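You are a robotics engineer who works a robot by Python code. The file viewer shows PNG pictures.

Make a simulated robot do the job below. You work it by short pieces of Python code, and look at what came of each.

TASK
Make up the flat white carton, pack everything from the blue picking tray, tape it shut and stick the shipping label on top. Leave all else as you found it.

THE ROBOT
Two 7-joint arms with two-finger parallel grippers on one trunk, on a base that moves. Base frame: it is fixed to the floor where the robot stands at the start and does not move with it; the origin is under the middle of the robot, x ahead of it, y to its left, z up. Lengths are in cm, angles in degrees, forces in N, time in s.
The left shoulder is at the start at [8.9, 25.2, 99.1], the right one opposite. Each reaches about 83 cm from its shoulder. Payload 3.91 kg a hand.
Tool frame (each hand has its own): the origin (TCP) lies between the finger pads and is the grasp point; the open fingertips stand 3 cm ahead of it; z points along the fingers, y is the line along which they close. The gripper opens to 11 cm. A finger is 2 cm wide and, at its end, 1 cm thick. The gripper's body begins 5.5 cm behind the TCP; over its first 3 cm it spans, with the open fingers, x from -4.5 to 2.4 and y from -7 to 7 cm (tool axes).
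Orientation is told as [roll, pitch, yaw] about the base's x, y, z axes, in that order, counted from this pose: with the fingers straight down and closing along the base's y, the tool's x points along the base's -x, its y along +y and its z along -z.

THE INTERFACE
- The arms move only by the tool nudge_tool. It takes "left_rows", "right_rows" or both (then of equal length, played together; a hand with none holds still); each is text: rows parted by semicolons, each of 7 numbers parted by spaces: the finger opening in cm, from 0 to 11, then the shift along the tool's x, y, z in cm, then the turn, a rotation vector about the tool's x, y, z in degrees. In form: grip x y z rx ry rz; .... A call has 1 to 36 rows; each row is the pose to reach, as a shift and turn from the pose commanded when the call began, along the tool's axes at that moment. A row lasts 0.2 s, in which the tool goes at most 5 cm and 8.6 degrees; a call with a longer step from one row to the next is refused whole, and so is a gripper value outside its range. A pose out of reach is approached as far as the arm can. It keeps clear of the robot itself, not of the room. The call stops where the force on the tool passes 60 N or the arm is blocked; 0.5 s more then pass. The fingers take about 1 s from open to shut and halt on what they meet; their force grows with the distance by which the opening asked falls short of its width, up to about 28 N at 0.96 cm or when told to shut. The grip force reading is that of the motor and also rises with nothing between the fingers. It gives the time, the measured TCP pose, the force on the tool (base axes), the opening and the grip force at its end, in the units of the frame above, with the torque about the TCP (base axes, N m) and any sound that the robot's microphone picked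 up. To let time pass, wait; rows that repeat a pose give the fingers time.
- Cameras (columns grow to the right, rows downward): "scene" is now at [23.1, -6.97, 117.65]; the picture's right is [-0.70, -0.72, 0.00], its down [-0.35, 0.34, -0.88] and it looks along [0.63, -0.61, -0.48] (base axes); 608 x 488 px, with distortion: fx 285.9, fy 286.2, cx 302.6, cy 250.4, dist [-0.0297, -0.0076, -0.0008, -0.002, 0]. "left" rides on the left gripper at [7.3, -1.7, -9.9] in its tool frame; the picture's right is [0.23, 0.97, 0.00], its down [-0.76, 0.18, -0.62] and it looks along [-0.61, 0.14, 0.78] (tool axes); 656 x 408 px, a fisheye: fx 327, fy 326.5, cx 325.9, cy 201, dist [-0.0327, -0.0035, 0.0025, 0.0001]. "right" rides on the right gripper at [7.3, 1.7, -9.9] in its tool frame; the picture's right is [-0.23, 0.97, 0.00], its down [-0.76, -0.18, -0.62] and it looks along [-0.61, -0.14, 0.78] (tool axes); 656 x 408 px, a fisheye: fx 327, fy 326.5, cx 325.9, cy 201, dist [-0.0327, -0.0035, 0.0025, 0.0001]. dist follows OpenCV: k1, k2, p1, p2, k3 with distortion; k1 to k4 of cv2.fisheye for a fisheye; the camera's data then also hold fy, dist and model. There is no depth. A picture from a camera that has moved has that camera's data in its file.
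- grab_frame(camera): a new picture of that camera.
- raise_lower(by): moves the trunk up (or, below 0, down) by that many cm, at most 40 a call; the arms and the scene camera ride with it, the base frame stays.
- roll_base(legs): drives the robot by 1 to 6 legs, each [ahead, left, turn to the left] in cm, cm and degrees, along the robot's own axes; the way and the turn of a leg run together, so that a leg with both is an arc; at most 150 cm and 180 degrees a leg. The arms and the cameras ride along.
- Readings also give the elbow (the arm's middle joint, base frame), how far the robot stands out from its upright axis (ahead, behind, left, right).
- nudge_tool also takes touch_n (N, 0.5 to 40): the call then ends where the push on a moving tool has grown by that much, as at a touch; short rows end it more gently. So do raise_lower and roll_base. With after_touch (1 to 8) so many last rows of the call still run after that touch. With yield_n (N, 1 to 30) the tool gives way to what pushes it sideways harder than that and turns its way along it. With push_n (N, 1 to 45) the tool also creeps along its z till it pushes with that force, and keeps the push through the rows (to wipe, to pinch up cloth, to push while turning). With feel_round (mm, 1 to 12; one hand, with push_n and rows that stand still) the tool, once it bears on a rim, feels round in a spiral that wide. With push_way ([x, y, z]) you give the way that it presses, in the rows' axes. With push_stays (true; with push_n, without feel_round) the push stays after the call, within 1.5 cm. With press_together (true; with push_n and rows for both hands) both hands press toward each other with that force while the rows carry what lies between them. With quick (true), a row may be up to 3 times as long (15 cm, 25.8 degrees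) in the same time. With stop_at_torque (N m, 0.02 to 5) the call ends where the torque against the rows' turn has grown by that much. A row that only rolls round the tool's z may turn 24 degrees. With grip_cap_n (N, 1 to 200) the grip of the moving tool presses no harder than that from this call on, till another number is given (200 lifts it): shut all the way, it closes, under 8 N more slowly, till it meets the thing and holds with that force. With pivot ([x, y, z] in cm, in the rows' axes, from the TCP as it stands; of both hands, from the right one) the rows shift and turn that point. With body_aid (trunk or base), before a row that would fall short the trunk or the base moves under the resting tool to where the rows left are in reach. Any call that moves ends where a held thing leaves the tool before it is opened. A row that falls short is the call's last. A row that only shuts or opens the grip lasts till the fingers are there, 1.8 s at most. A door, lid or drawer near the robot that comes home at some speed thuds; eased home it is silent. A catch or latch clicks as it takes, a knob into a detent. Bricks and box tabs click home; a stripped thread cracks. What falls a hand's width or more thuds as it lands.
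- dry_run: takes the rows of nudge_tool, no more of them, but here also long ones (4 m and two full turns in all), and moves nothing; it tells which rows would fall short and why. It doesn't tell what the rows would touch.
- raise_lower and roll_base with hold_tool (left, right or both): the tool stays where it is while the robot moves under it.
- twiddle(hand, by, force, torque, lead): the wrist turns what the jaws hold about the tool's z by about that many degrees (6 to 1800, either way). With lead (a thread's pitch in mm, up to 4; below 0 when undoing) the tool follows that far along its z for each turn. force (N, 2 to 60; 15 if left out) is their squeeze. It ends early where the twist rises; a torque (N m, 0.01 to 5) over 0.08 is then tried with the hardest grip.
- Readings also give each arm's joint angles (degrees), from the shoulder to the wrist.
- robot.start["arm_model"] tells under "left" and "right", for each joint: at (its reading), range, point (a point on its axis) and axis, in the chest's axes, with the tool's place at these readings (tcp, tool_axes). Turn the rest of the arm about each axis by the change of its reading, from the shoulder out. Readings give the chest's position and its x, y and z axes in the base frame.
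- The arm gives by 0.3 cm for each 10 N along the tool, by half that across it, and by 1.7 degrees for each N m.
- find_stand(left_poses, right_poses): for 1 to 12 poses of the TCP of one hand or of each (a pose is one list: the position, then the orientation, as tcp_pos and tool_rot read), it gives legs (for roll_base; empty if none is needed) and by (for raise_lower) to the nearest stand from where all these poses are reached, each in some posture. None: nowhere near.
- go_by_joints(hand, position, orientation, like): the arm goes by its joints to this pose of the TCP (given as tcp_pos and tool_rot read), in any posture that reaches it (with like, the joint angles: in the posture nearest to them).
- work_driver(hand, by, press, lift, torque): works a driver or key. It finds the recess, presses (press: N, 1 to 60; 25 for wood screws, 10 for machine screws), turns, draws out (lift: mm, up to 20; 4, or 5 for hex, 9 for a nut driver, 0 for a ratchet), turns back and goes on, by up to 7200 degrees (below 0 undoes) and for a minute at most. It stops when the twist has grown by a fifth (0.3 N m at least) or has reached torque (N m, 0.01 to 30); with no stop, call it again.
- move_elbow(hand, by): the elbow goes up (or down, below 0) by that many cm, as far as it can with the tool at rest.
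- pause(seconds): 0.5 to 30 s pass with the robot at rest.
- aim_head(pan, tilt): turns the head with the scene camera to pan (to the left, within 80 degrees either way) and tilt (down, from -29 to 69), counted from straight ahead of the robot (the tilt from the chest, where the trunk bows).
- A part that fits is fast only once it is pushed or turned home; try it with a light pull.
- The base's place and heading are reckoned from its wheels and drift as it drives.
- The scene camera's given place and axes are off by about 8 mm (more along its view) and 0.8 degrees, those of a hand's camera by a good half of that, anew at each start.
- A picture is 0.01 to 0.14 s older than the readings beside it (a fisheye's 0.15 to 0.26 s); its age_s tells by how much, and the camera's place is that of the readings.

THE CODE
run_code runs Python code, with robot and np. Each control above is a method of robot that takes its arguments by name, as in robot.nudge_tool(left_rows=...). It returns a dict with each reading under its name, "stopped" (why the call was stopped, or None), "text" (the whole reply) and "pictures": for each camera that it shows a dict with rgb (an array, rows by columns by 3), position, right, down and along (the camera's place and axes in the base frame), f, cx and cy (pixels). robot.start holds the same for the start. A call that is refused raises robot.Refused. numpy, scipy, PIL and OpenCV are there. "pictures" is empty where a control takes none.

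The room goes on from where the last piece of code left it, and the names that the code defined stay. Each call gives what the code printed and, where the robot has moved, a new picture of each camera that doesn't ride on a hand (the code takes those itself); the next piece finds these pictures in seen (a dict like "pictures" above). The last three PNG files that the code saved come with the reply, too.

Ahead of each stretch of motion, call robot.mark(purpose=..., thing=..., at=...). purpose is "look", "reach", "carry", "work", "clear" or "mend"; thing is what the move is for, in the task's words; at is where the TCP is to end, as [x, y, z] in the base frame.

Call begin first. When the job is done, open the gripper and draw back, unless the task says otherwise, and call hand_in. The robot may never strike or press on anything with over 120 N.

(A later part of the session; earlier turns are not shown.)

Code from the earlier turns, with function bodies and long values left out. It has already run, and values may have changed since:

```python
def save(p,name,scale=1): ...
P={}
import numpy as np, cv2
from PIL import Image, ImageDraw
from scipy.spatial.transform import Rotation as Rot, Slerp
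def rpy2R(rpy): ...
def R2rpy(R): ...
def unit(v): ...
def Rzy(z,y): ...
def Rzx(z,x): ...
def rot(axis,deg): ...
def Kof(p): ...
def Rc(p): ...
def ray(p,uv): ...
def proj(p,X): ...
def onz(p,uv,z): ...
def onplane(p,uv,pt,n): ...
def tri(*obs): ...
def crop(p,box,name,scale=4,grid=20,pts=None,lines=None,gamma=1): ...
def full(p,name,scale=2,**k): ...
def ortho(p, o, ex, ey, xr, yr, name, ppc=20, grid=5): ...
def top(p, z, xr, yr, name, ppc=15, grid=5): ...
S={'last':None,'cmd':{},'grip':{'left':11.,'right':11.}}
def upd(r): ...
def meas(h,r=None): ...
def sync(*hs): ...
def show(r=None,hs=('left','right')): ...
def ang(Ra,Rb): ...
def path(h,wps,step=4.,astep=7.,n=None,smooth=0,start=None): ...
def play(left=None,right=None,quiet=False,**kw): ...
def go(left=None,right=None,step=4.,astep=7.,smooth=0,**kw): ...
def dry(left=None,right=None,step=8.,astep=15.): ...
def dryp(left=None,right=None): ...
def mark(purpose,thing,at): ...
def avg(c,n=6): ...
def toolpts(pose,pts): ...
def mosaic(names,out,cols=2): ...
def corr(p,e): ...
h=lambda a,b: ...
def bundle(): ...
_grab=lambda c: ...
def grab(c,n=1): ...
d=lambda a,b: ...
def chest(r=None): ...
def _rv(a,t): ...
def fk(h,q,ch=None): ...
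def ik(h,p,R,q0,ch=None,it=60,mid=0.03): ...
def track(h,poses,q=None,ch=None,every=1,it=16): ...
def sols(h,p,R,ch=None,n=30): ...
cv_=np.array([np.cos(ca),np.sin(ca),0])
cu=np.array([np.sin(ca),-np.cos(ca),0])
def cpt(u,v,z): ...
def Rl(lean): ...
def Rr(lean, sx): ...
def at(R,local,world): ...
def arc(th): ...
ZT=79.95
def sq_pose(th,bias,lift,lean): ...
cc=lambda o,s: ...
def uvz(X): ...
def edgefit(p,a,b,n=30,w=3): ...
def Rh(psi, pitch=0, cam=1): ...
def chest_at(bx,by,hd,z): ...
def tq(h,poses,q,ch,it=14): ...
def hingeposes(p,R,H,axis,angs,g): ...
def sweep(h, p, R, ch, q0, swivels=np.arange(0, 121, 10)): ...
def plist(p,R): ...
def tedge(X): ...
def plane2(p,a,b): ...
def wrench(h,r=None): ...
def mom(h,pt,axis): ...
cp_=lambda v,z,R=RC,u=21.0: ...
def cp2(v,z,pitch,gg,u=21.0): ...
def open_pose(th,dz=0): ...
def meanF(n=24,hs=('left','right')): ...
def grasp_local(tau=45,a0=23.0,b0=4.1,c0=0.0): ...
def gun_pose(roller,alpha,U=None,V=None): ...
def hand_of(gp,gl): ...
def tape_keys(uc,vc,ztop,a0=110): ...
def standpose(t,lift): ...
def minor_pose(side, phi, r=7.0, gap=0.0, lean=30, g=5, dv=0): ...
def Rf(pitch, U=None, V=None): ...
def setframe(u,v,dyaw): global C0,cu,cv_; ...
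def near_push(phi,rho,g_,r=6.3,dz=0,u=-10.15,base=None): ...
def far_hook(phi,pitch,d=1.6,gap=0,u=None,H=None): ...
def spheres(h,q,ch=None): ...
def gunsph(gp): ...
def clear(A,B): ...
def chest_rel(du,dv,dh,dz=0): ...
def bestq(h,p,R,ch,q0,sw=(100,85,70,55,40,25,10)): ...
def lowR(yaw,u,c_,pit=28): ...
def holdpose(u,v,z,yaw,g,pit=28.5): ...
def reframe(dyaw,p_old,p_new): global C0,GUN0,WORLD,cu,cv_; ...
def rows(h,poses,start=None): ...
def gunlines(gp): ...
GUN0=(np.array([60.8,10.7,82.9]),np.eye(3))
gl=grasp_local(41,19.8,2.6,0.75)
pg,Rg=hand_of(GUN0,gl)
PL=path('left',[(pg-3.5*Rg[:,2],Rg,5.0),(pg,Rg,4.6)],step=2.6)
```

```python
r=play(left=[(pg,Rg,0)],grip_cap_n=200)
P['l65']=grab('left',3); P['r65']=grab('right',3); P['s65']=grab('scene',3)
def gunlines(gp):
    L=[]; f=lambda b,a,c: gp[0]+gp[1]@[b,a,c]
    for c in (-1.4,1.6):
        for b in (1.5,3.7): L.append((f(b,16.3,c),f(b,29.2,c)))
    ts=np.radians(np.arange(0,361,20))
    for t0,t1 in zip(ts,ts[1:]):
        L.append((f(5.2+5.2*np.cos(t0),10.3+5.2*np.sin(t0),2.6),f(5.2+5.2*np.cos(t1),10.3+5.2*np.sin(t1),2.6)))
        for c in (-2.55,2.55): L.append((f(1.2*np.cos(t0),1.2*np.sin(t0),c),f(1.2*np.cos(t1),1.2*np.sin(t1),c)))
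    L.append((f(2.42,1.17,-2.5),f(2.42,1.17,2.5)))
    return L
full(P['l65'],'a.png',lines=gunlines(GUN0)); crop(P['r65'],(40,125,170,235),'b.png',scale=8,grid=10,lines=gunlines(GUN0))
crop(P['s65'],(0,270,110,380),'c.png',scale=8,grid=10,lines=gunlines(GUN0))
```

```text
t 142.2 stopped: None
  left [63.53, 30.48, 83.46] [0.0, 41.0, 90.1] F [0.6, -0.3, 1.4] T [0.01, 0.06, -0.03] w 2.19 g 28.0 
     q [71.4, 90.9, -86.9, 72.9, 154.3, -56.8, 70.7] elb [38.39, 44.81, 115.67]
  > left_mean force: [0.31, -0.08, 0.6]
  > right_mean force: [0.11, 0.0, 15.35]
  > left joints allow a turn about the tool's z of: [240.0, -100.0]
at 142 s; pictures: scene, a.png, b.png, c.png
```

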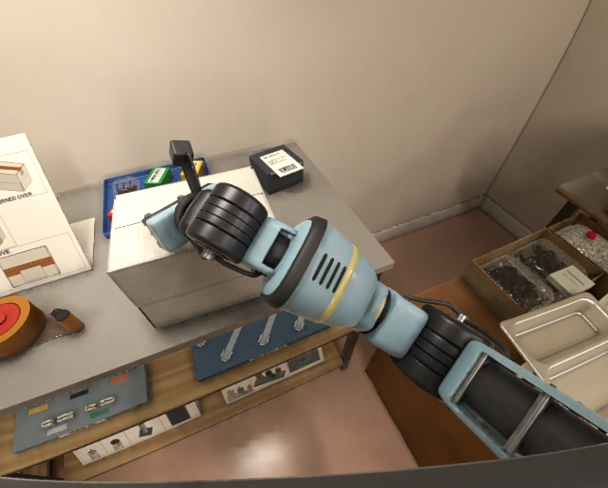

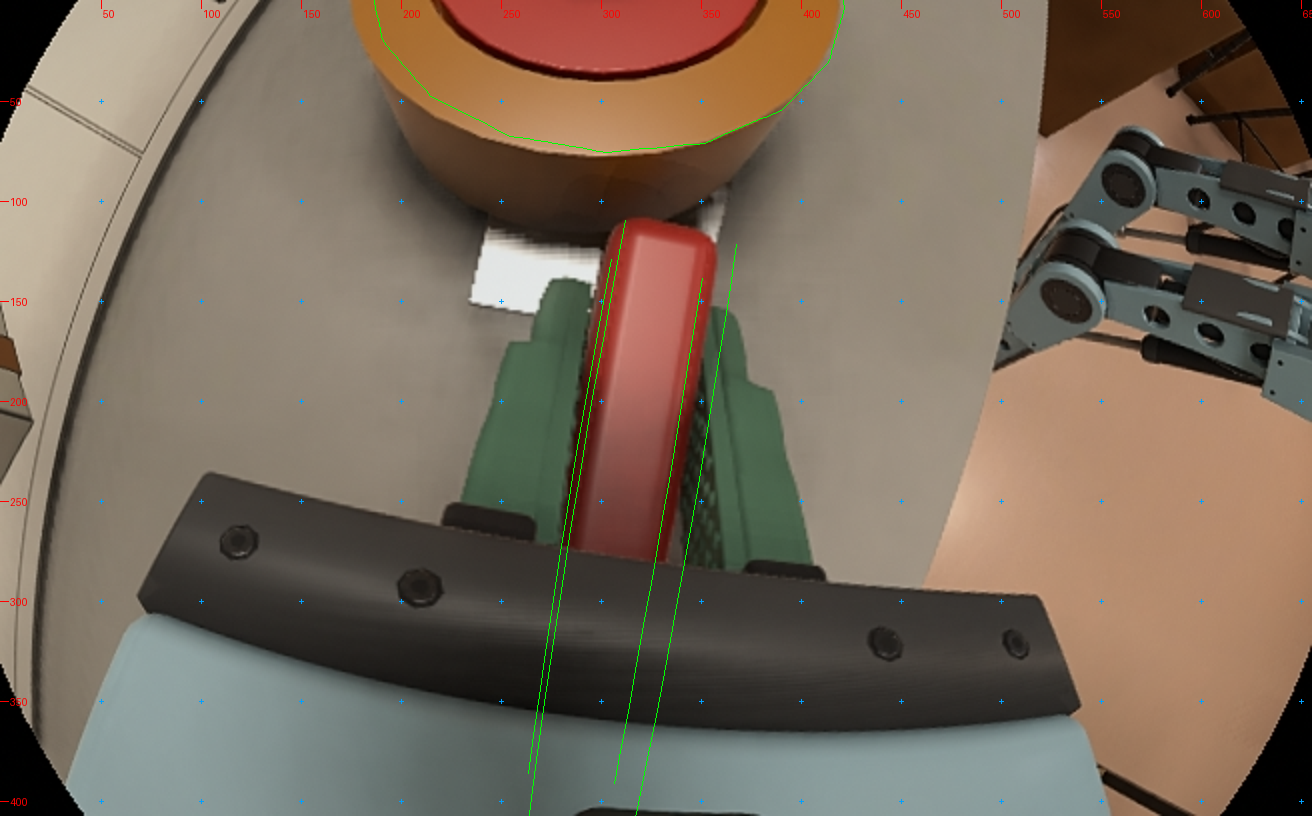

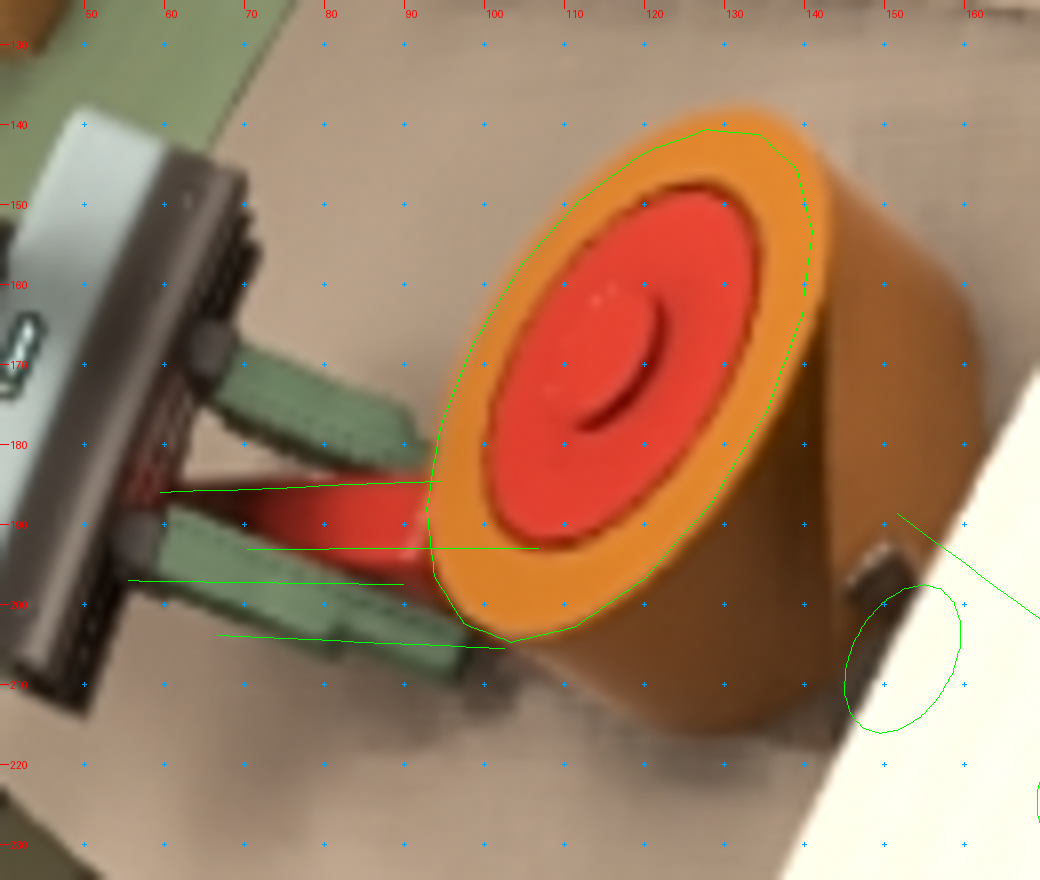

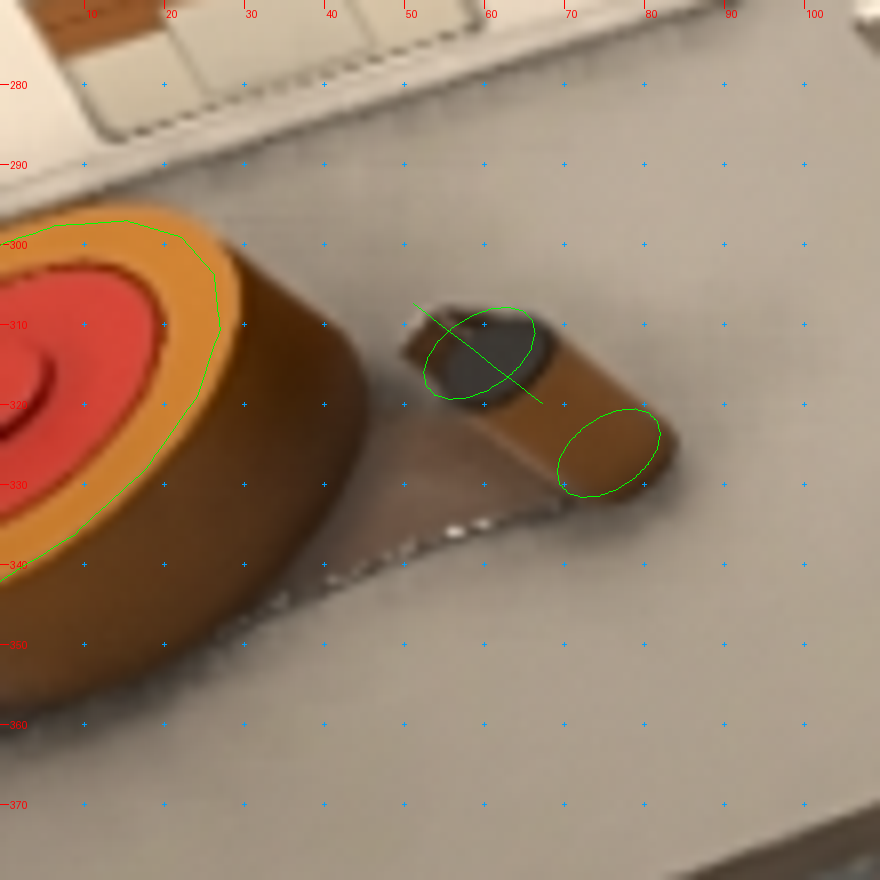

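```python
GUN0=(np.array([60.8,10.45,82.9]),np.eye(3)); mp,mR=meas('left'); gl=(GUN0[1].T@(mp-GUN0[0]),GUN0[1].T@mR); print(gl[0]); GRASP0=(pg.copy(),Rg.copy())
def gun_of(hp,gl_=None):
    gl_=gl_ or gl; R=hp[1]@gl_[1].T; return hp[0]-R@gl_[0],R
def gunsph(gp):
    o=[]
    for c in (-1.5,1.5): o.append(('roller',gp[0]+gp[1]@[0,0,c],1.4))
    for t in np.radians(np.arange(0,360,30)):
        for c in (-1.8,1.8): o.append(('roll',gp[0]+gp[1]@[5.2+4.1*np.cos(t),10.3+4.1*np.sin(t),c],1.3))
    for a in (18,22,26,29): o.append(('handle',gp[0]+gp[1]@[2.7,a,0],1.7))
    return o
def boxdist(sp,ztop=19.4):
    best=(99,)
    for n,p,r in sp:
        x=uvz(p); d=np.linalg.norm(np.maximum(np.abs(x-[0,0,ztop/2])-[13.4,9.1,ztop/2],0))-r
        if d<best[0]: best=(round(d,1),n)
    return best
def slerpR(A,B,t): return Slerp([0,1],Rot.from_matrix([A,B]))(t).as_matrix()
hA=hand_of(gun_pose(cpt(3,4,25),85),gl); hB=hand_of(gun_pose(cpt(-17,3,25),65),gl)
wl=[(pg+[0,0,5],Rg,0),(pg+[-3,-4,22],slerpR(Rg,hB[1],.4),0),(hB[0],hB[1],0),(hA[0],hA[1],0)]
PL=path('left',wl,step=4,astep=6.5,smooth=3); print(len(PL))
qR=np.array(S['last']['right_joint angles']); SR=spheres('right',qR); q=np.array(S['last']['left_joint angles'])
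for i,w in enumerate(PL):
    q,ep,er=ik('left',w[0],w[1],q,it=16); gp=gun_of(w); G=gunsph(gp)
    if i%2==0 or i==len(PL)-1: print(i,uvz(gp[0]).round(0),q.round(0),'%.1f'%ep,'box',boxdist(G),'arm',clear(spheres('left',q)+G,SR),'low %.1f'%min(p[2]-r-ZT for n,p,r in G),'vmax %.0f'%max(uvz(p)[1]+r for n,p,r in G))
dryp(left=PL)
```

```text
[ 2.73 20.03  0.56]
26
0 [-28.  -3.   7.] [ 75.  95. -86.  78. 150. -58.  76.] 0.0 box (np.float64(13.2), 'roller') arm (np.float64(25.9), 'roller', 'body') low 3.4 vmax 4
2 [-27.  -5.  10.] [ 84. 102. -84.  89. 138. -58.  81.] 0.0 box (np.float64(12.1), 'roller') arm (np.float64(22.7), 'roller', 'body') low 7.4 vmax 4
4 [-26.  -8.  13.] [ 91. 107. -81.  98. 127. -59.  83.] 0.0 box (np.float64(11.2), 'roller') arm (np.float64(20.6), 'roller', 'body') low 9.8 vmax 2
6 [-26. -10.  15.] [ 95. 110. -76. 106. 118. -61.  84.] 0.0 box (np.float64(10.8), 'roller') arm (np.float64(19.3), 'roller', 'body') low 12.1 vmax 1
8 [-25. -10.  16.] [ 98. 110. -70. 112. 111. -63.  84.] 0.0 box (np.float64(10.0), 'roller') arm (np.float64(18.0), 'roller', 'body') low 13.9 vmax 1
10 [-23.  -9.  18.] [ 98. 107. -62. 117. 103. -64.  85.] 0.0 box (np.float64(8.2), 'roller') arm (np.float64(16.2), 'roller', 'body') low 15.2 vmax 1
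12 [-22.  -7.  19.] [ 97. 100. -55. 119.  95. -68.  85.] 0.0 box (np.float64(6.4), 'roller') arm (np.float64(14.5), 'roller', 'body') low 16.6 vmax 2
14 [-20.  -4.  20.] [ 98.  92. -48. 120.  86. -73.  83.] 0.0 box (np.float64(5.1), 'roller') arm (np.float64(13.2), 'roller', 'body') low 18.4 vmax 3
16 [-19.  -1.  22.] [101.  82. -45. 119.  78. -79.  78.] 0.0 box (np.float64(4.5), 'roller') arm (np.float64(12.8), 'roller', 'body') low 20.6 vmax 5
18 [-16.   2.  24.] [107.  73. -48. 118.  70. -82.  72.] 0.0 box (np.float64(4.1), 'roller') arm (np.float64(11.5), 'roll', 'cam') low 22.7 vmax 6
20 [-11.   3.  25.] [116.  60. -57. 115.  64. -90.  75.] 0.0 box (np.float64(3.9), 'roller') arm (np.float64(7.3), 'roll', 'cam') low 23.3 vmax 6
22 [-6.  4. 25.] [125.  47. -69. 109.  61. -94.  80.] 0.0 box (np.float64(3.9), 'roller') arm (np.float64(4.6), 'roll', 'cam') low 23.3 vmax 7
24 [ 0.  4. 25.] [132.  33. -79.  99.  60. -95.  82.] 0.0 box (np.float64(4.0), 'roller') arm (np.float64(4.8), 'roll', 'cam') low 23.4 vmax 7
25 [ 3.  4. 25.] [134.  26. -83.  92.  61. -95.  81.] 0.0 box (np.float64(4.2), 'roller') arm (np.float64(4.5), 'roller', 'body') low 23.6 vmax 7
26 of 26 rows: every row is in reach
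at 142 s; pictures: scene
```

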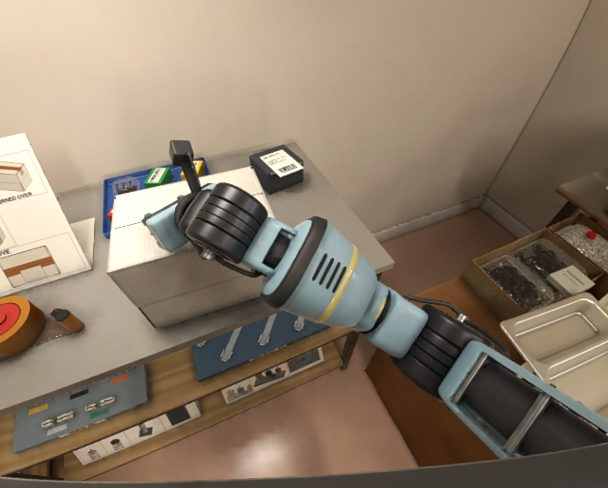

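```python
PL2=[(pg+[0,0,1.2],Rg,0)]+PL
mark('carry','tape gun',PL2[-1][0])
r=play(left=PL2); show(hs=('right',))
P['l66']=grab('left',3); P['r66']=grab('right',3); P['s66']=grab('scene',3)
gp=gun_of(meas('left')); print(uvz(gp[0]))
full(P['l66'],'a.png',lines=gunlines(gp)); full(P['r66'],'b.png',lines=gunlines(gp)); full(P['s66'],'c.png',lines=gunlines(gp))
```

```text
!! off left [ 0.39  0.25 -0.12] 0.3062037412585383
t 148.1 stopped: None
  left [58.95, -22.08, 125.02] [-8.2, -48.8, -8.9] F [-0.8, 0.1, -4.9] T [0.13, 0.01, 0.03] w 2.19 g 28.4 
     q [120.0, 22.2, -63.7, 91.8, 46.3, -105.9, 72.9] elb [50.02, 9.28, 122.46]
  > left joints allow a turn about the tool's z of: [260.0, -110.0]
t 148.1 stopped: None
  right [55.13, -14.27, 101.61] [0.2, 64.2, -167.7] F [0.9, 0.6, 16.2] T [0.07, -0.39, -0.02] w 5.04 g 0.0 
     q [71.5, -5.4, -56.3, 92.1, -164.2, 60.4, 25.5] elb [15.16, -32.98, 96.61]
  > left joints allow a turn about the tool's z of: [260.0, -110.0]
[ 2.77  4.34 24.87]
at 148 s; pictures: scene, a.png, b.png, c.png
```

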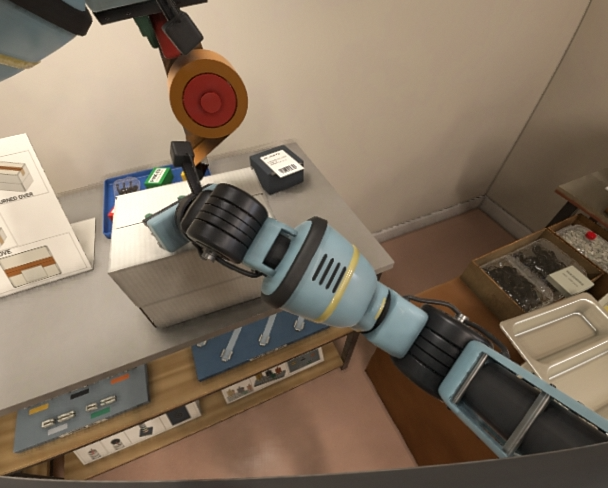

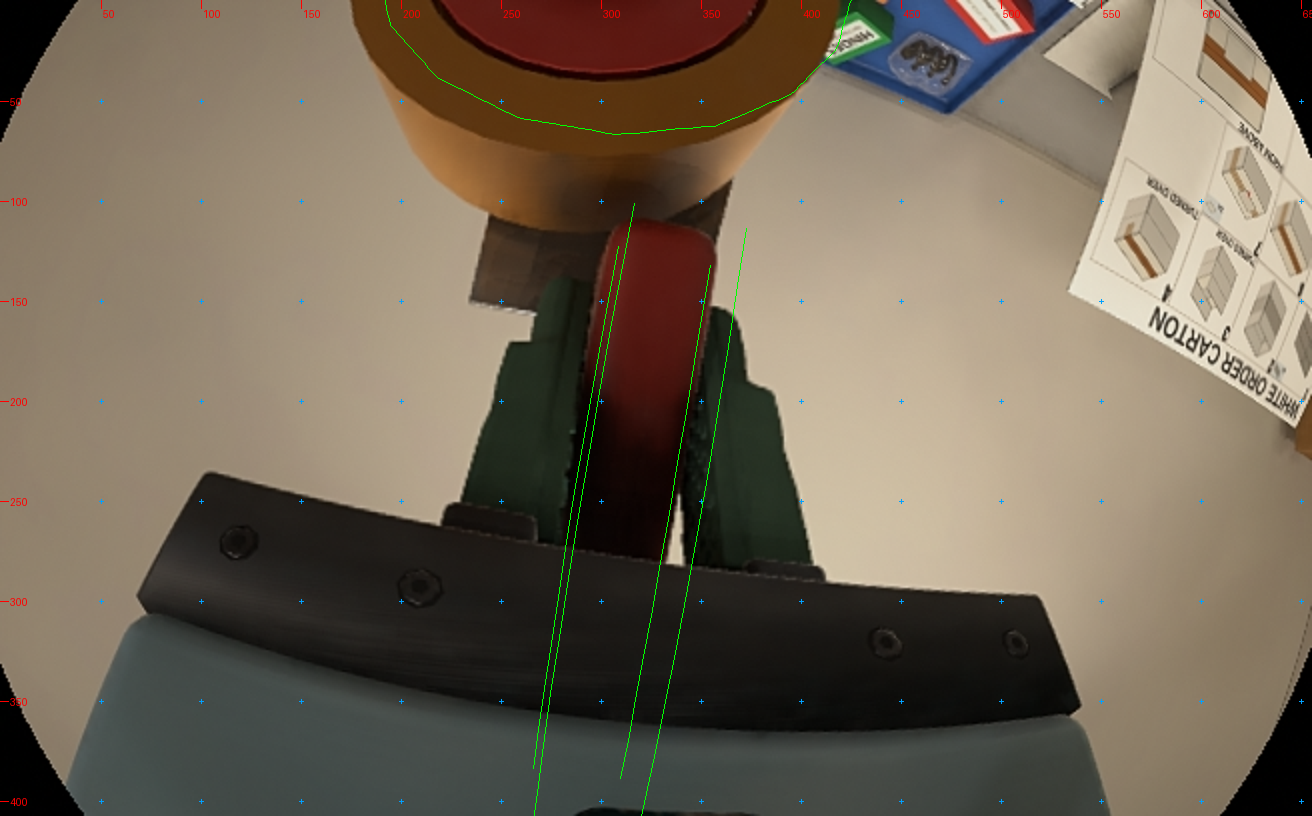

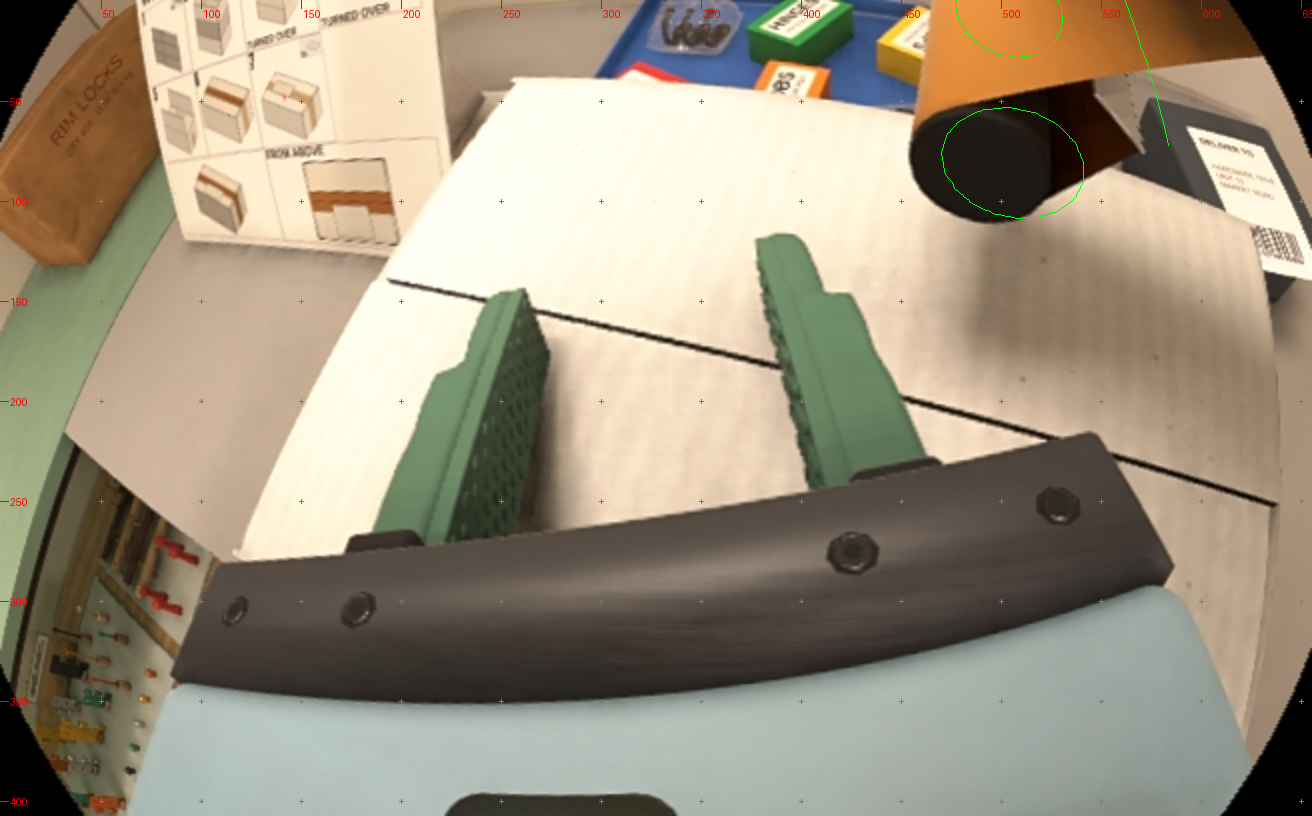

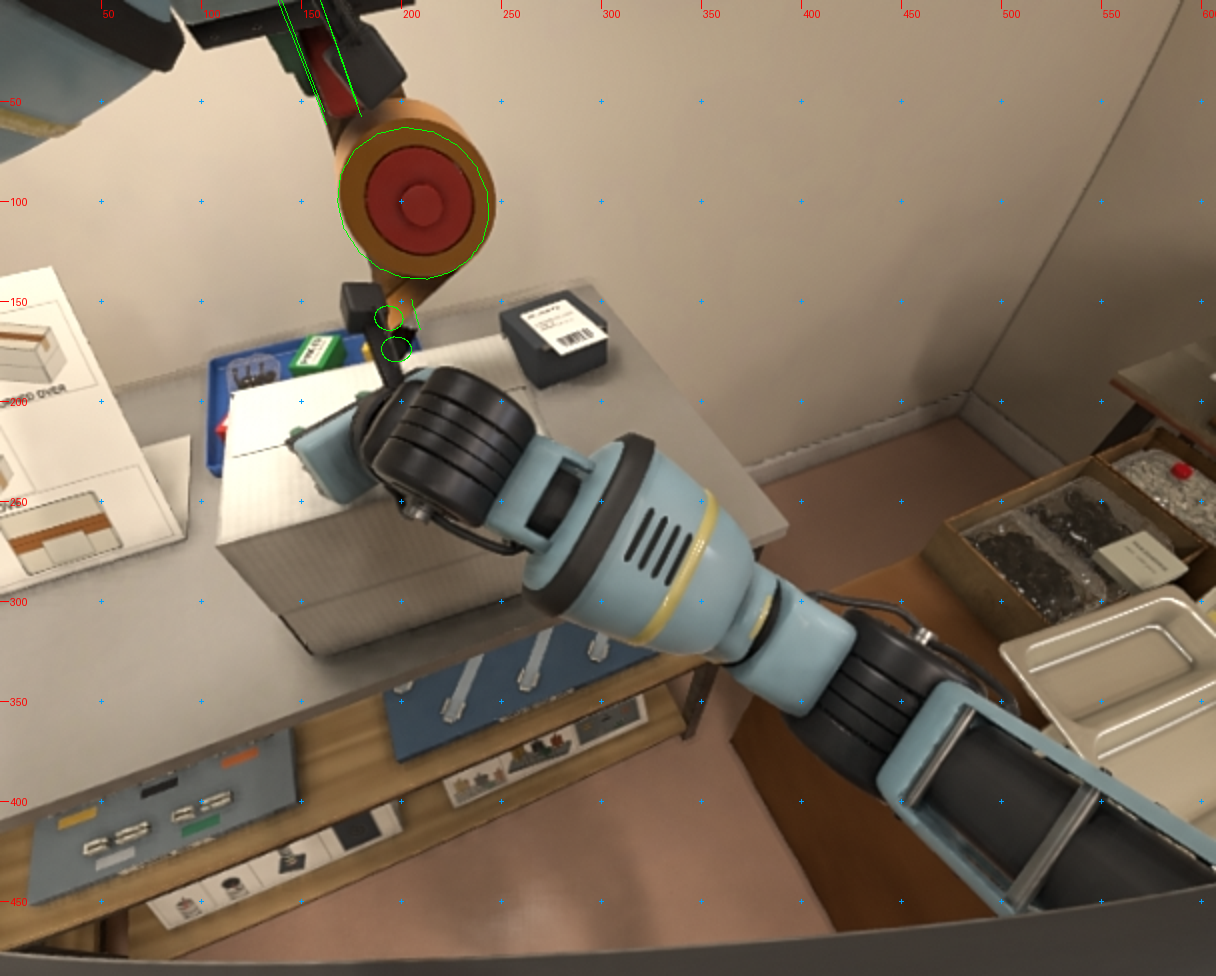

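```python
crop(P['r66'],(440,0,640,130),'a.png',scale=6,grid=10,gamma=.55)
for cc_ in (2.4,2.55):
    im=ortho(P['r66'],gp[0]+gp[1]@[0,0,cc_],gp[1][:,0],-gp[1][:,1],(-3,7),(-5,3),None,ppc=100,grid=1)
a=np.array(im); Image.fromarray((255*(a/255.)**.6).astype(np.uint8)).save('b.png')
im=ortho(P['s66'],gp[0]+gp[1]@[0,0,2.55],gp[1][:,0],-gp[1][:,1],(-5,13),(-22,4),'c.png',ppc=40,grid=2)
```

```text
at 148 s; pictures: a.png, b.png, c.png
```

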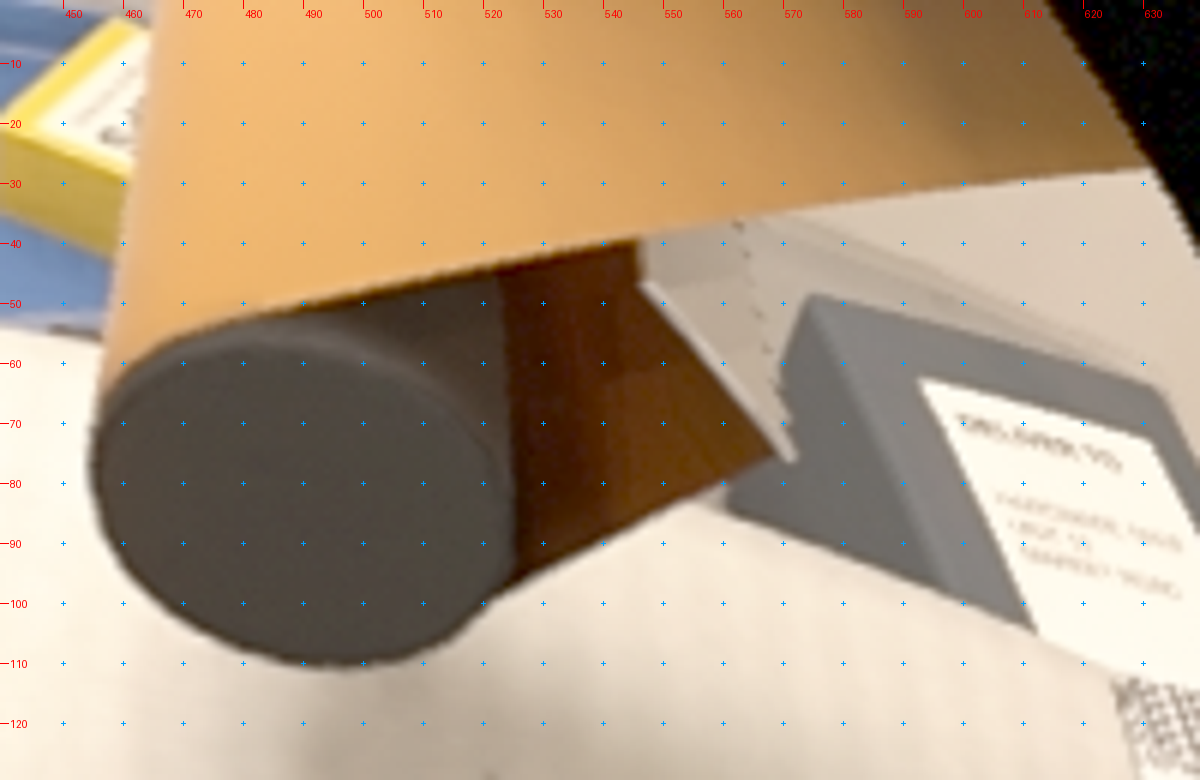

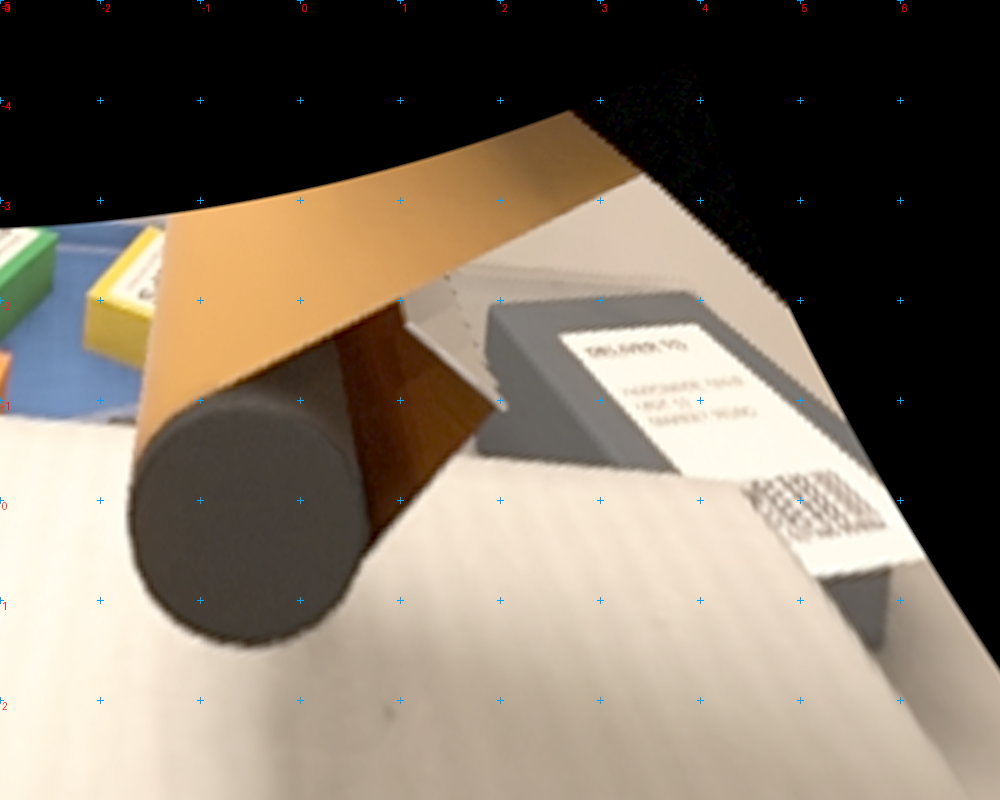

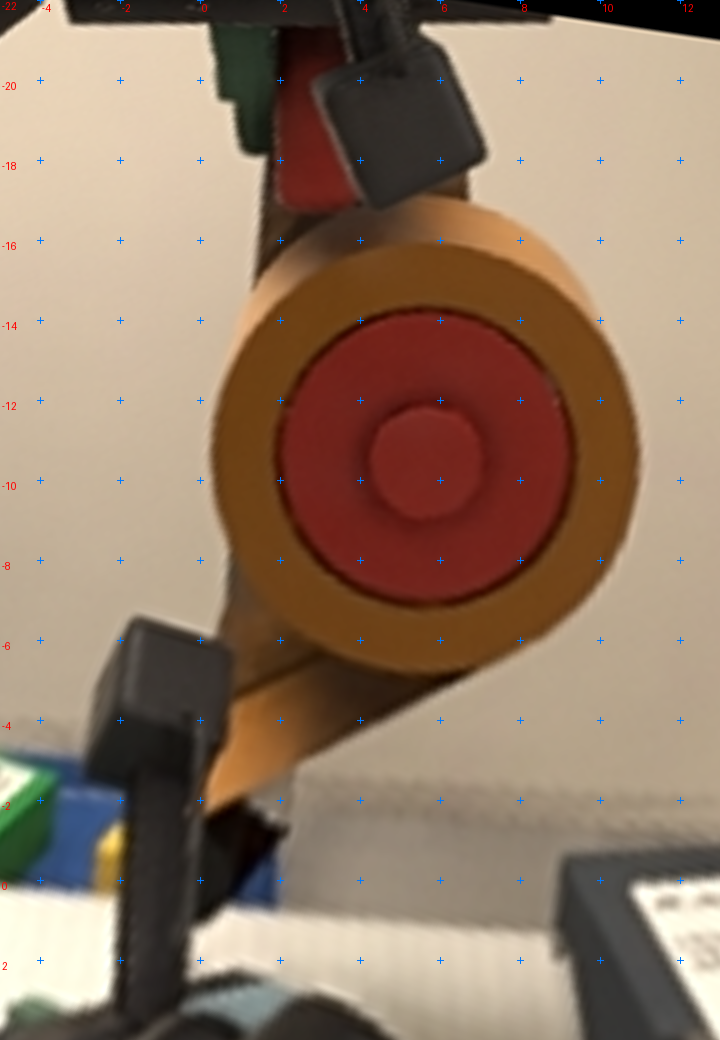

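```python
gl=(gl[0]-np.array([-.48,-.2,0]),gl[1]); GUN0=gun_of(GRASP0); print(gl[0],GUN0[0])
for nm,uv in (('seam L',(194,140)),('seam R',(637,252)),('far L',(257,39)),('far R',(625,114)),('near L',(118,276))): print(nm,uvz(onz(P['r66'],uv,ZT+19.45)))
for nm,uv in (('seam L',(116,227.5)),('seam R',(262.5,192.5)),('far L',(115.5,195)),('near L',(109,272))): print('scene',nm,uvz(onz(P['s66'],uv,ZT+19.45)))
def G(u,z,al,v=0.): return hand_of(gun_pose(cpt(u,v,z),al),gl)+(0,)
def chk(PL,every=2):
    qR=np.array(S['last']['right_joint angles']); SR=spheres('right',qR); q=np.array(S['last']['left_joint angles'])
    for i,w in enumerate(PL):
        q,ep,er=ik('left',w[0],w[1],q,it=16); gp=gun_of(w); G_=gunsph(gp)
        if i%every==0 or i==len(PL)-1: print(i,uvz(gp[0]).round(1),q.round(0),'%.1f'%ep,'box %.1f %s'%boxdist(G_),'arm %.1f %s/%s'%clear(spheres('left',q)+G_,SR))
wl=[G(11,24.5,88,2.5),G(16.5,22,90,.3),G(16.8,17,90),G(16,14.9,90)]
PL=path('left',wl,step=3,smooth=1); chk(PL,1); dryp(left=PL+[G(14.3,14.9,90)])
```

```text
[ 3.21 20.23  0.56] [60.15 10.28 83.09]
seam L [-12.37  -0.09  19.45]
seam R [12.15  0.08 19.45]
far L [-12.87   8.92  19.45]
far R [12.28  8.84 19.45]
near L [-13.04  -9.13  19.45]
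scene seam L [-12.35  -0.01  19.45]
scene seam R [12.91  0.17 19.45]
scene far L [-12.81   9.31  19.45]
scene near L [-12.97  -9.55  19.45]
0 [ 5.2  3.5 24.7] [ 126.   19.  -72.   88.   51. -103.   77.] 0.0 box 3.9 roller arm 4.0 roller/body
1 [ 7.8  3.1 24.6] [ 130.   14.  -78.   83.   55. -100.   79.] 0.0 box 3.8 roller arm 4.2 roller/body
2 [10.4  2.5 24.3] [132.  10. -82.  78.  57. -98.  81.] 0.0 box 3.5 roller arm 5.1 roller/body
3 [12.8  1.7 23.6] [134.   5. -85.  73.  59. -96.  82.] 0.0 box 2.8 roller arm 6.5 roller/body
4 [14.9  0.9 22.4] [134.   1. -88.  70.  59. -95.  83.] 0.0 box 2.0 roller arm 7.8 roller/body
5 [16.2  0.3 20.5] [133.  -2. -90.  68.  59. -94.  85.] 0.0 box 1.6 roller arm 8.8 fore13/wrist
6 [16.5  0.1 17.8] [131.  -2. -91.  71.  58. -93.  88.] 0.0 box 1.7 roller arm 6.7 fore13/wrist
7 [16.   0.  14.9] [129.  -0. -93.  74.  57. -93.  91.] 0.0 box 1.2 roller arm 4.5 fore13/wrist
9 of 9 rows: every row is in reach
at 148 s; pictures: scene
```

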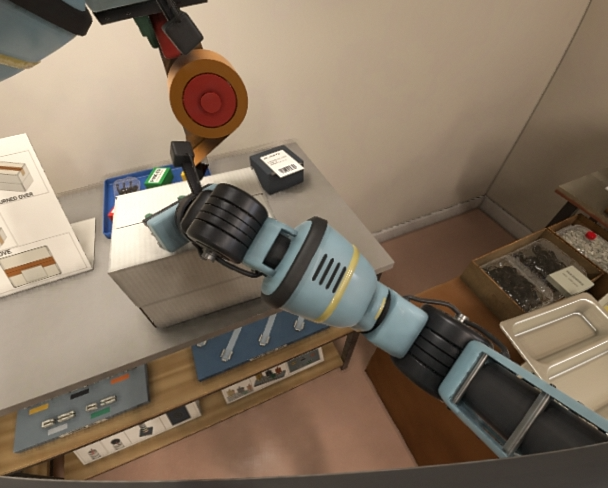

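```python
V0=-.2
wl=[G(11,24.5,88,2.5),G(16.5,22,90,.2),G(16.8,17,90,V0),G(15.7,14.8,90,V0)]
PL=path('left',wl,step=3,smooth=1)
mark('reach','tape on the carton bottom',G(14.5,14.8,90,V0)[0])
r=play(left=PL)
print(uvz(gun_of(meas('left'))[0]))
F0=meanF(10,('left',))
r=play(left=path('left',[G(13.6,14.8,90,V0)],step=.3),touch_n=3.5)
gp=gun_of(meas('left')); print(uvz(gp[0])); meanF(10)
P['l67']=grab('left',3); P['r67']=grab('right',3); P['s67']=grab('scene',3)
full(P['l67'],'a.png'); full(P['r67'],'b.png',lines=gunlines(gp)); full(P['s67'],'c.png',lines=gunlines(gp))
```

```text
t 150.4 stopped: None
  left [50.85, -35.75, 114.71] [-0.4, -48.7, -14.9] F [0.2, 0.1, -4.9] T [0.1, -0.01, 0.0] w 2.19 g 27.7 
     q [116.2, -0.8, -75.4, 75.2, 38.9, -102.9, 81.8] elb [44.24, -3.05, 119.56]
  > left joints allow a turn about the tool's z of: [270.0, -100.0]
[15.79 -0.06 14.52]
Traceback (most recent call last):
  File "code103", line 7, in <module>
    F0=meanF(10,('left',))
  File "code51", line 6, in meanF
    F=np.mean([r[h_+'_force'] for r in rs],0); T=np.mean([r[h_+'_wrist_torque'] for r in rs],0); out[h_]=(F,T)
               ~^^^^^^^^^^^^^
KeyError: 'left_force'
at 150 s; pictures: scene
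```

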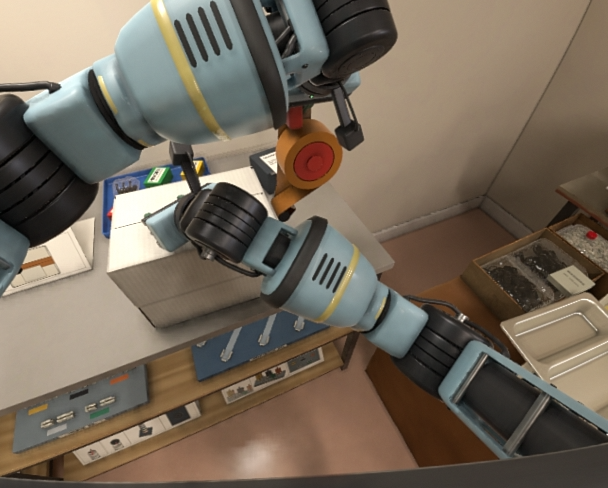

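```python
def rep():
    gp=gun_of(meas('left')); F,T=wrench('left'); F=F+[0,0,4.9]; a=gp[1][:,1]
    print('roller',uvz(gp[0]),'alpha %.1f'%np.degrees(np.arctan2(a[2],-a@cu)),'tilt %.1f'%np.degrees(np.arcsin(a@cv_)),'F(u,v,z)',np.array([F@cu,F@cv_,F[2]]),'T(u,v,z)',np.array([T@cu,T@cv_,T[2]]),'w',S['last']['left_width'])
    F,T=wrench('right'); print('right tip',uvz(toolpts(meas('right'),[[-1,0,3]])[0]),'F(u,v,z)',np.array([F@cu,F@cv_,F[2]]))
    return gp
def look(n,k=3):
    for c in ('left','right','scene'): P[c[0]+str(n)]=grab(c,k)
rep()
r=play(left=path('left',[G(13.6,14.8,90,V0)],step=.3),touch_n=3.5)
gp=rep(); look(67)
full(P['l67'],'a.png'); full(P['r67'],'b.png',lines=gunlines(gp)); crop(P['s67'],(220,100,360,260),'c.png',scale=6)
```

```text
roller [15.79 -0.06 14.52] alpha 89.8 tilt 0.3 F(u,v,z) [-0.15  0.17  0.  ] T(u,v,z) [-0.02  0.1   0.  ] w 2.19
right tip [-3.9   0.06 19.45] F(u,v,z) [-0.32  0.02 15.7 ]
t 152.6 stopped: stopped in row 8 (left hand): the force on the tool changed by as much as was asked; the commanded pose now lies on the row's line, as far along as the tool got
  left [51.18, -34.05, 114.8] [-2.1, -49.0, -13.9] F [0.0, -2.7, -4.7] T [-0.35, 0.06, -0.06] w 2.19 g 28.2 
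     q [115.2, 3.0, -74.3, 81.2, 38.5, -104.1, 82.9] elb [45.44, -1.59, 118.82]
  > left joints allow a turn about the tool's z of: [270.0, -100.0]
  > heard: rip
  > stopped in row 8 (left hand): the force on the tool changed by as much as was asked; the commanded pose now lies on the row's line, as far along as the tool got
roller [14.46 -0.06 14.55] alpha 88.7 tilt -0.0 F(u,v,z) [2.61 0.7  0.2 ] T(u,v,z) [ 0.03 -0.35 -0.06] w 2.19
right tip [-3.9   0.02 19.77] F(u,v,z) [-0.19 -0.05  4.1 ]
at 153 s; pictures: scene, a.png, b.png, c.png
```

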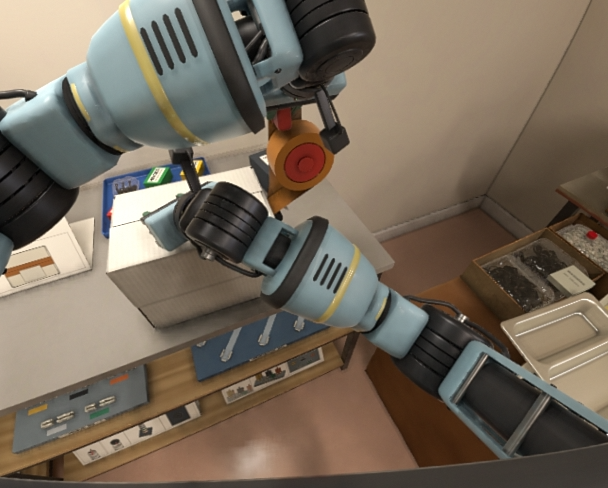

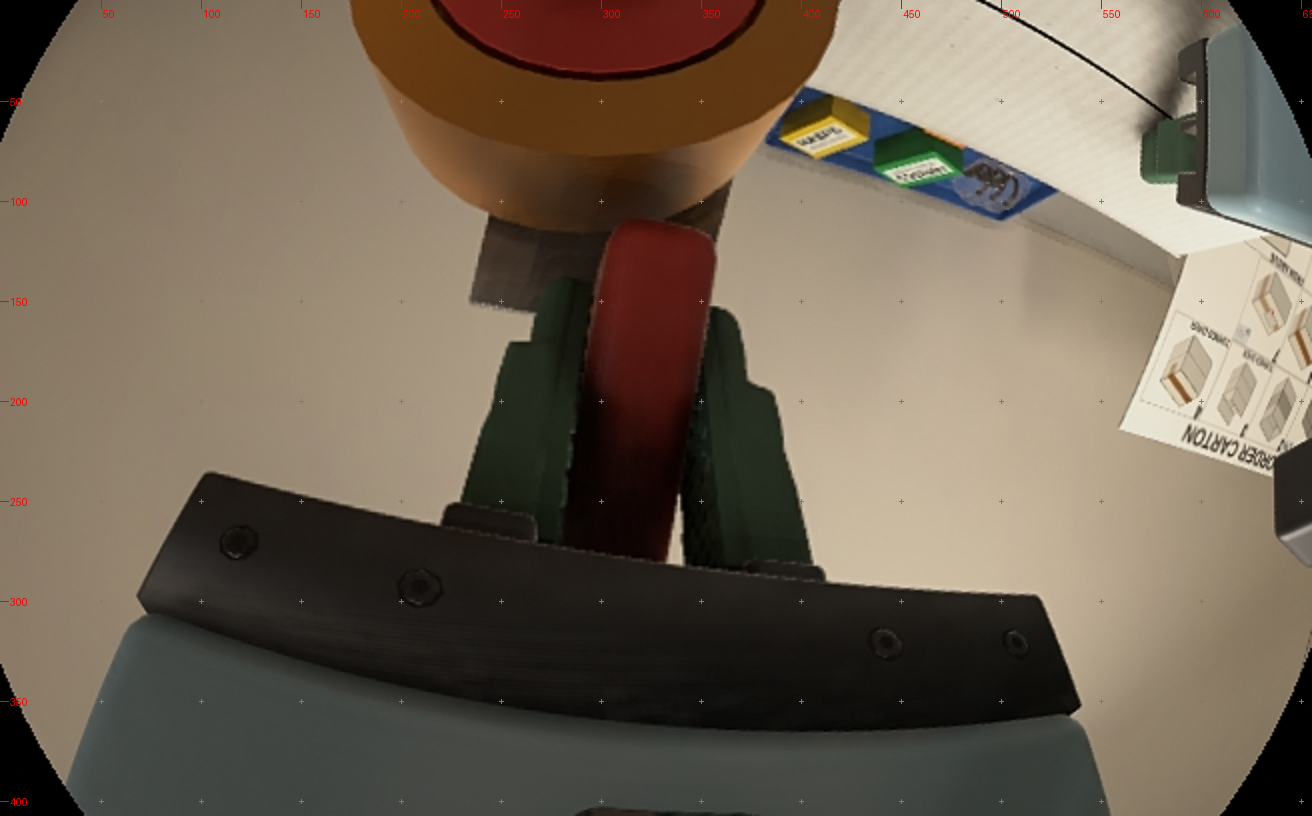

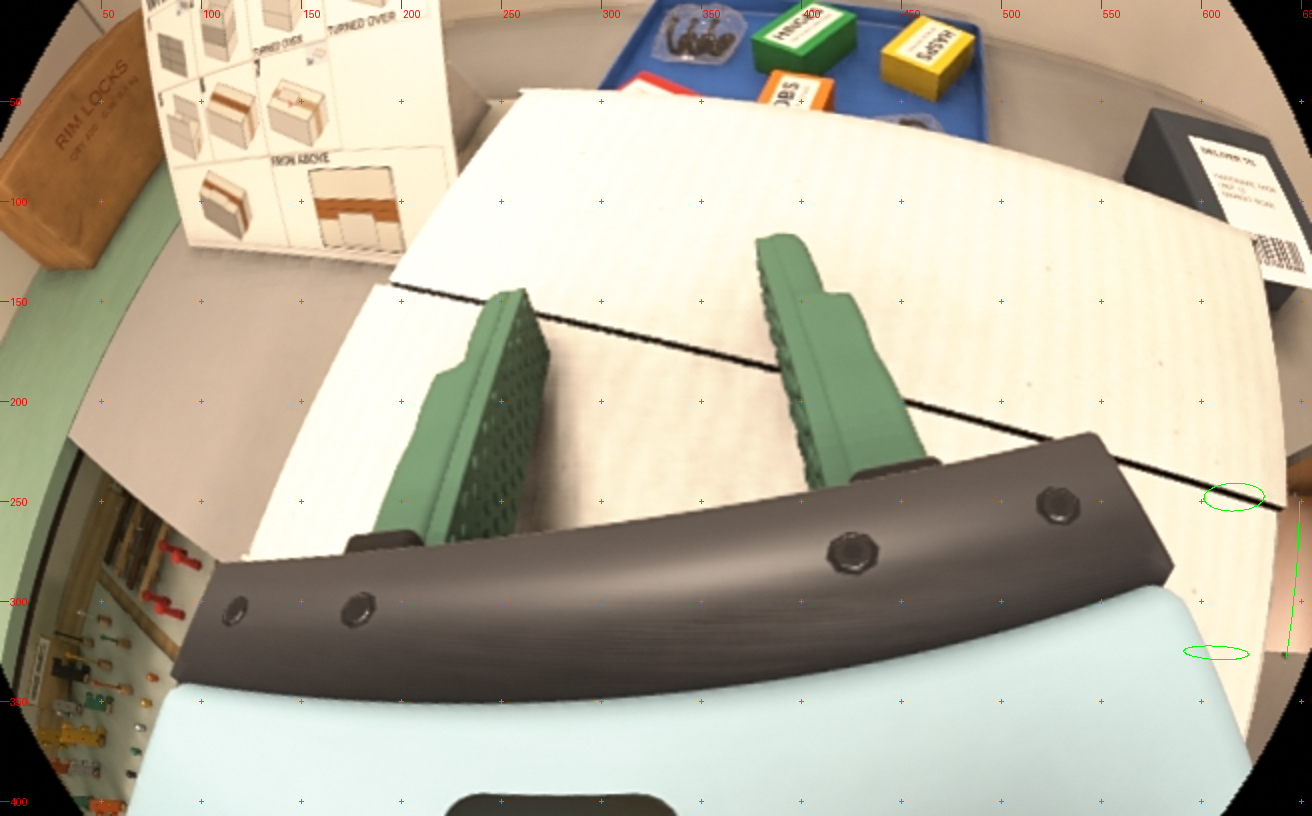

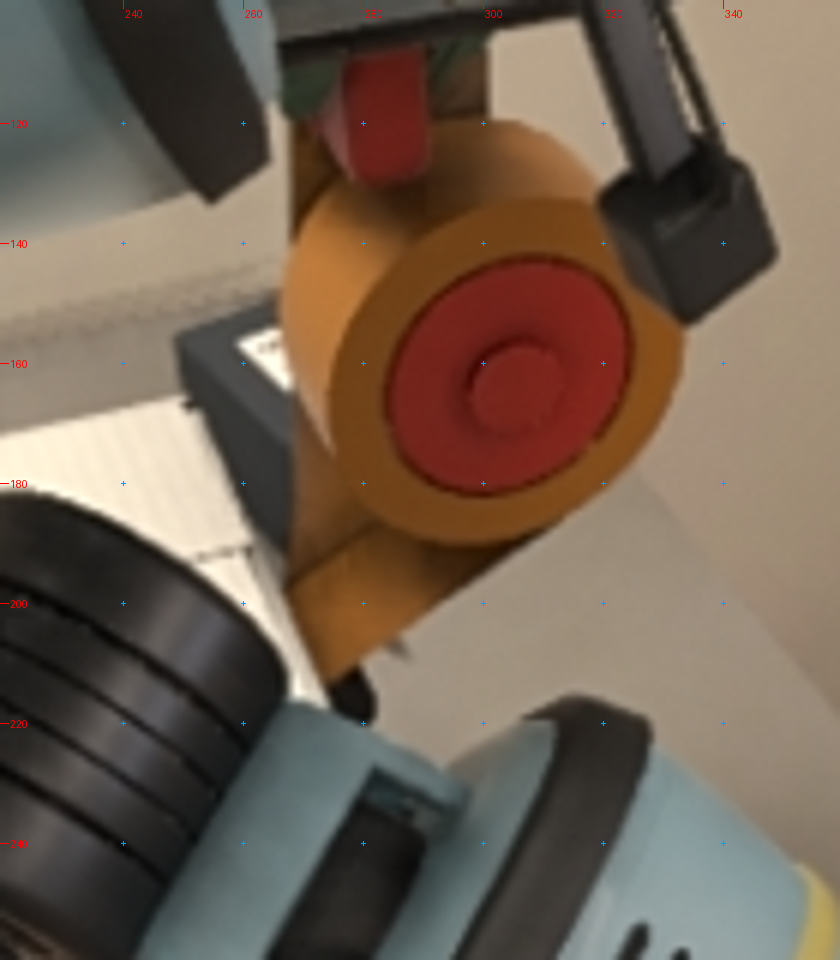

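```python
g0=G(13.6,14.8,90,V0); du_=(meas('left')[0]-g0[0])@cu; print('cmd u',13.6+du_)
S['cmd']['left']=G(13.6+du_,14.8,90,V0)[:2]
S['cmd']['right']=(np.array([55.13,-14.27,101.61]),rpy2R([0.2,64.2,-167.7]))
RH=(np.array([55.03,-14.42,100.55]),rpy2R([0.3,62.7,-167.8]),5)
PR=path('right',[RH],n=2)
PL=[G(13.95,14.8,90,V0),G(13.85,14.8,90,V0)]+[G(13.85,z,90,V0) for z in (15.4,16.2,17.1,18,18.6)]
mark('work','tape on the carton bottom',PL[-1][0])
r=play(left=PL,right=PR)
gp=rep(); look(68)
full(P['r68'],'b.png',lines=gunlines(gp)); crop(P['s68'],(220,100,360,260),'c.png',scale=6)
```

```text
cmd u 14.00412862036389
!! off right [-0.18  0.03  0.87] 1.8110761193492215
t 154.4 stopped: None
  left [51.27, -33.83, 118.53] [-1.5, -48.9, -13.8] F [-1.0, -2.0, -4.6] T [-0.4, 0.18, -0.05] w 2.19 g 28.0 
     q [118.5, 1.7, -71.7, 78.1, 40.0, -106.0, 79.9] elb [45.18, -1.9, 120.93]
  right [54.85, -14.39, 101.42] [0.1, 64.5, -167.8] F [0.6, 0.0, 17.2] T [0.08, -0.39, -0.01] w 5.04 g 0.0 
     q [71.4, -5.4, -56.3, 92.9, -164.6, 60.6, 25.7] elb [14.99, -33.53, 96.14]
  > left joints allow a turn about the tool's z of: [260.0, -110.0]
  > right joints allow a turn about the tool's z of: [150.0, -300.0]
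roller [14.08 -0.1  18.3 ] alpha 89.1 tilt 0.1 F(u,v,z) [ 2.19 -0.45  0.3 ] T(u,v,z) [-0.07 -0.43 -0.05] w 2.19
right tip [-3.76 -0.18 19.28] F(u,v,z) [-0.16  0.58 17.2 ]
at 154 s; pictures: scene, b.png, c.png
```

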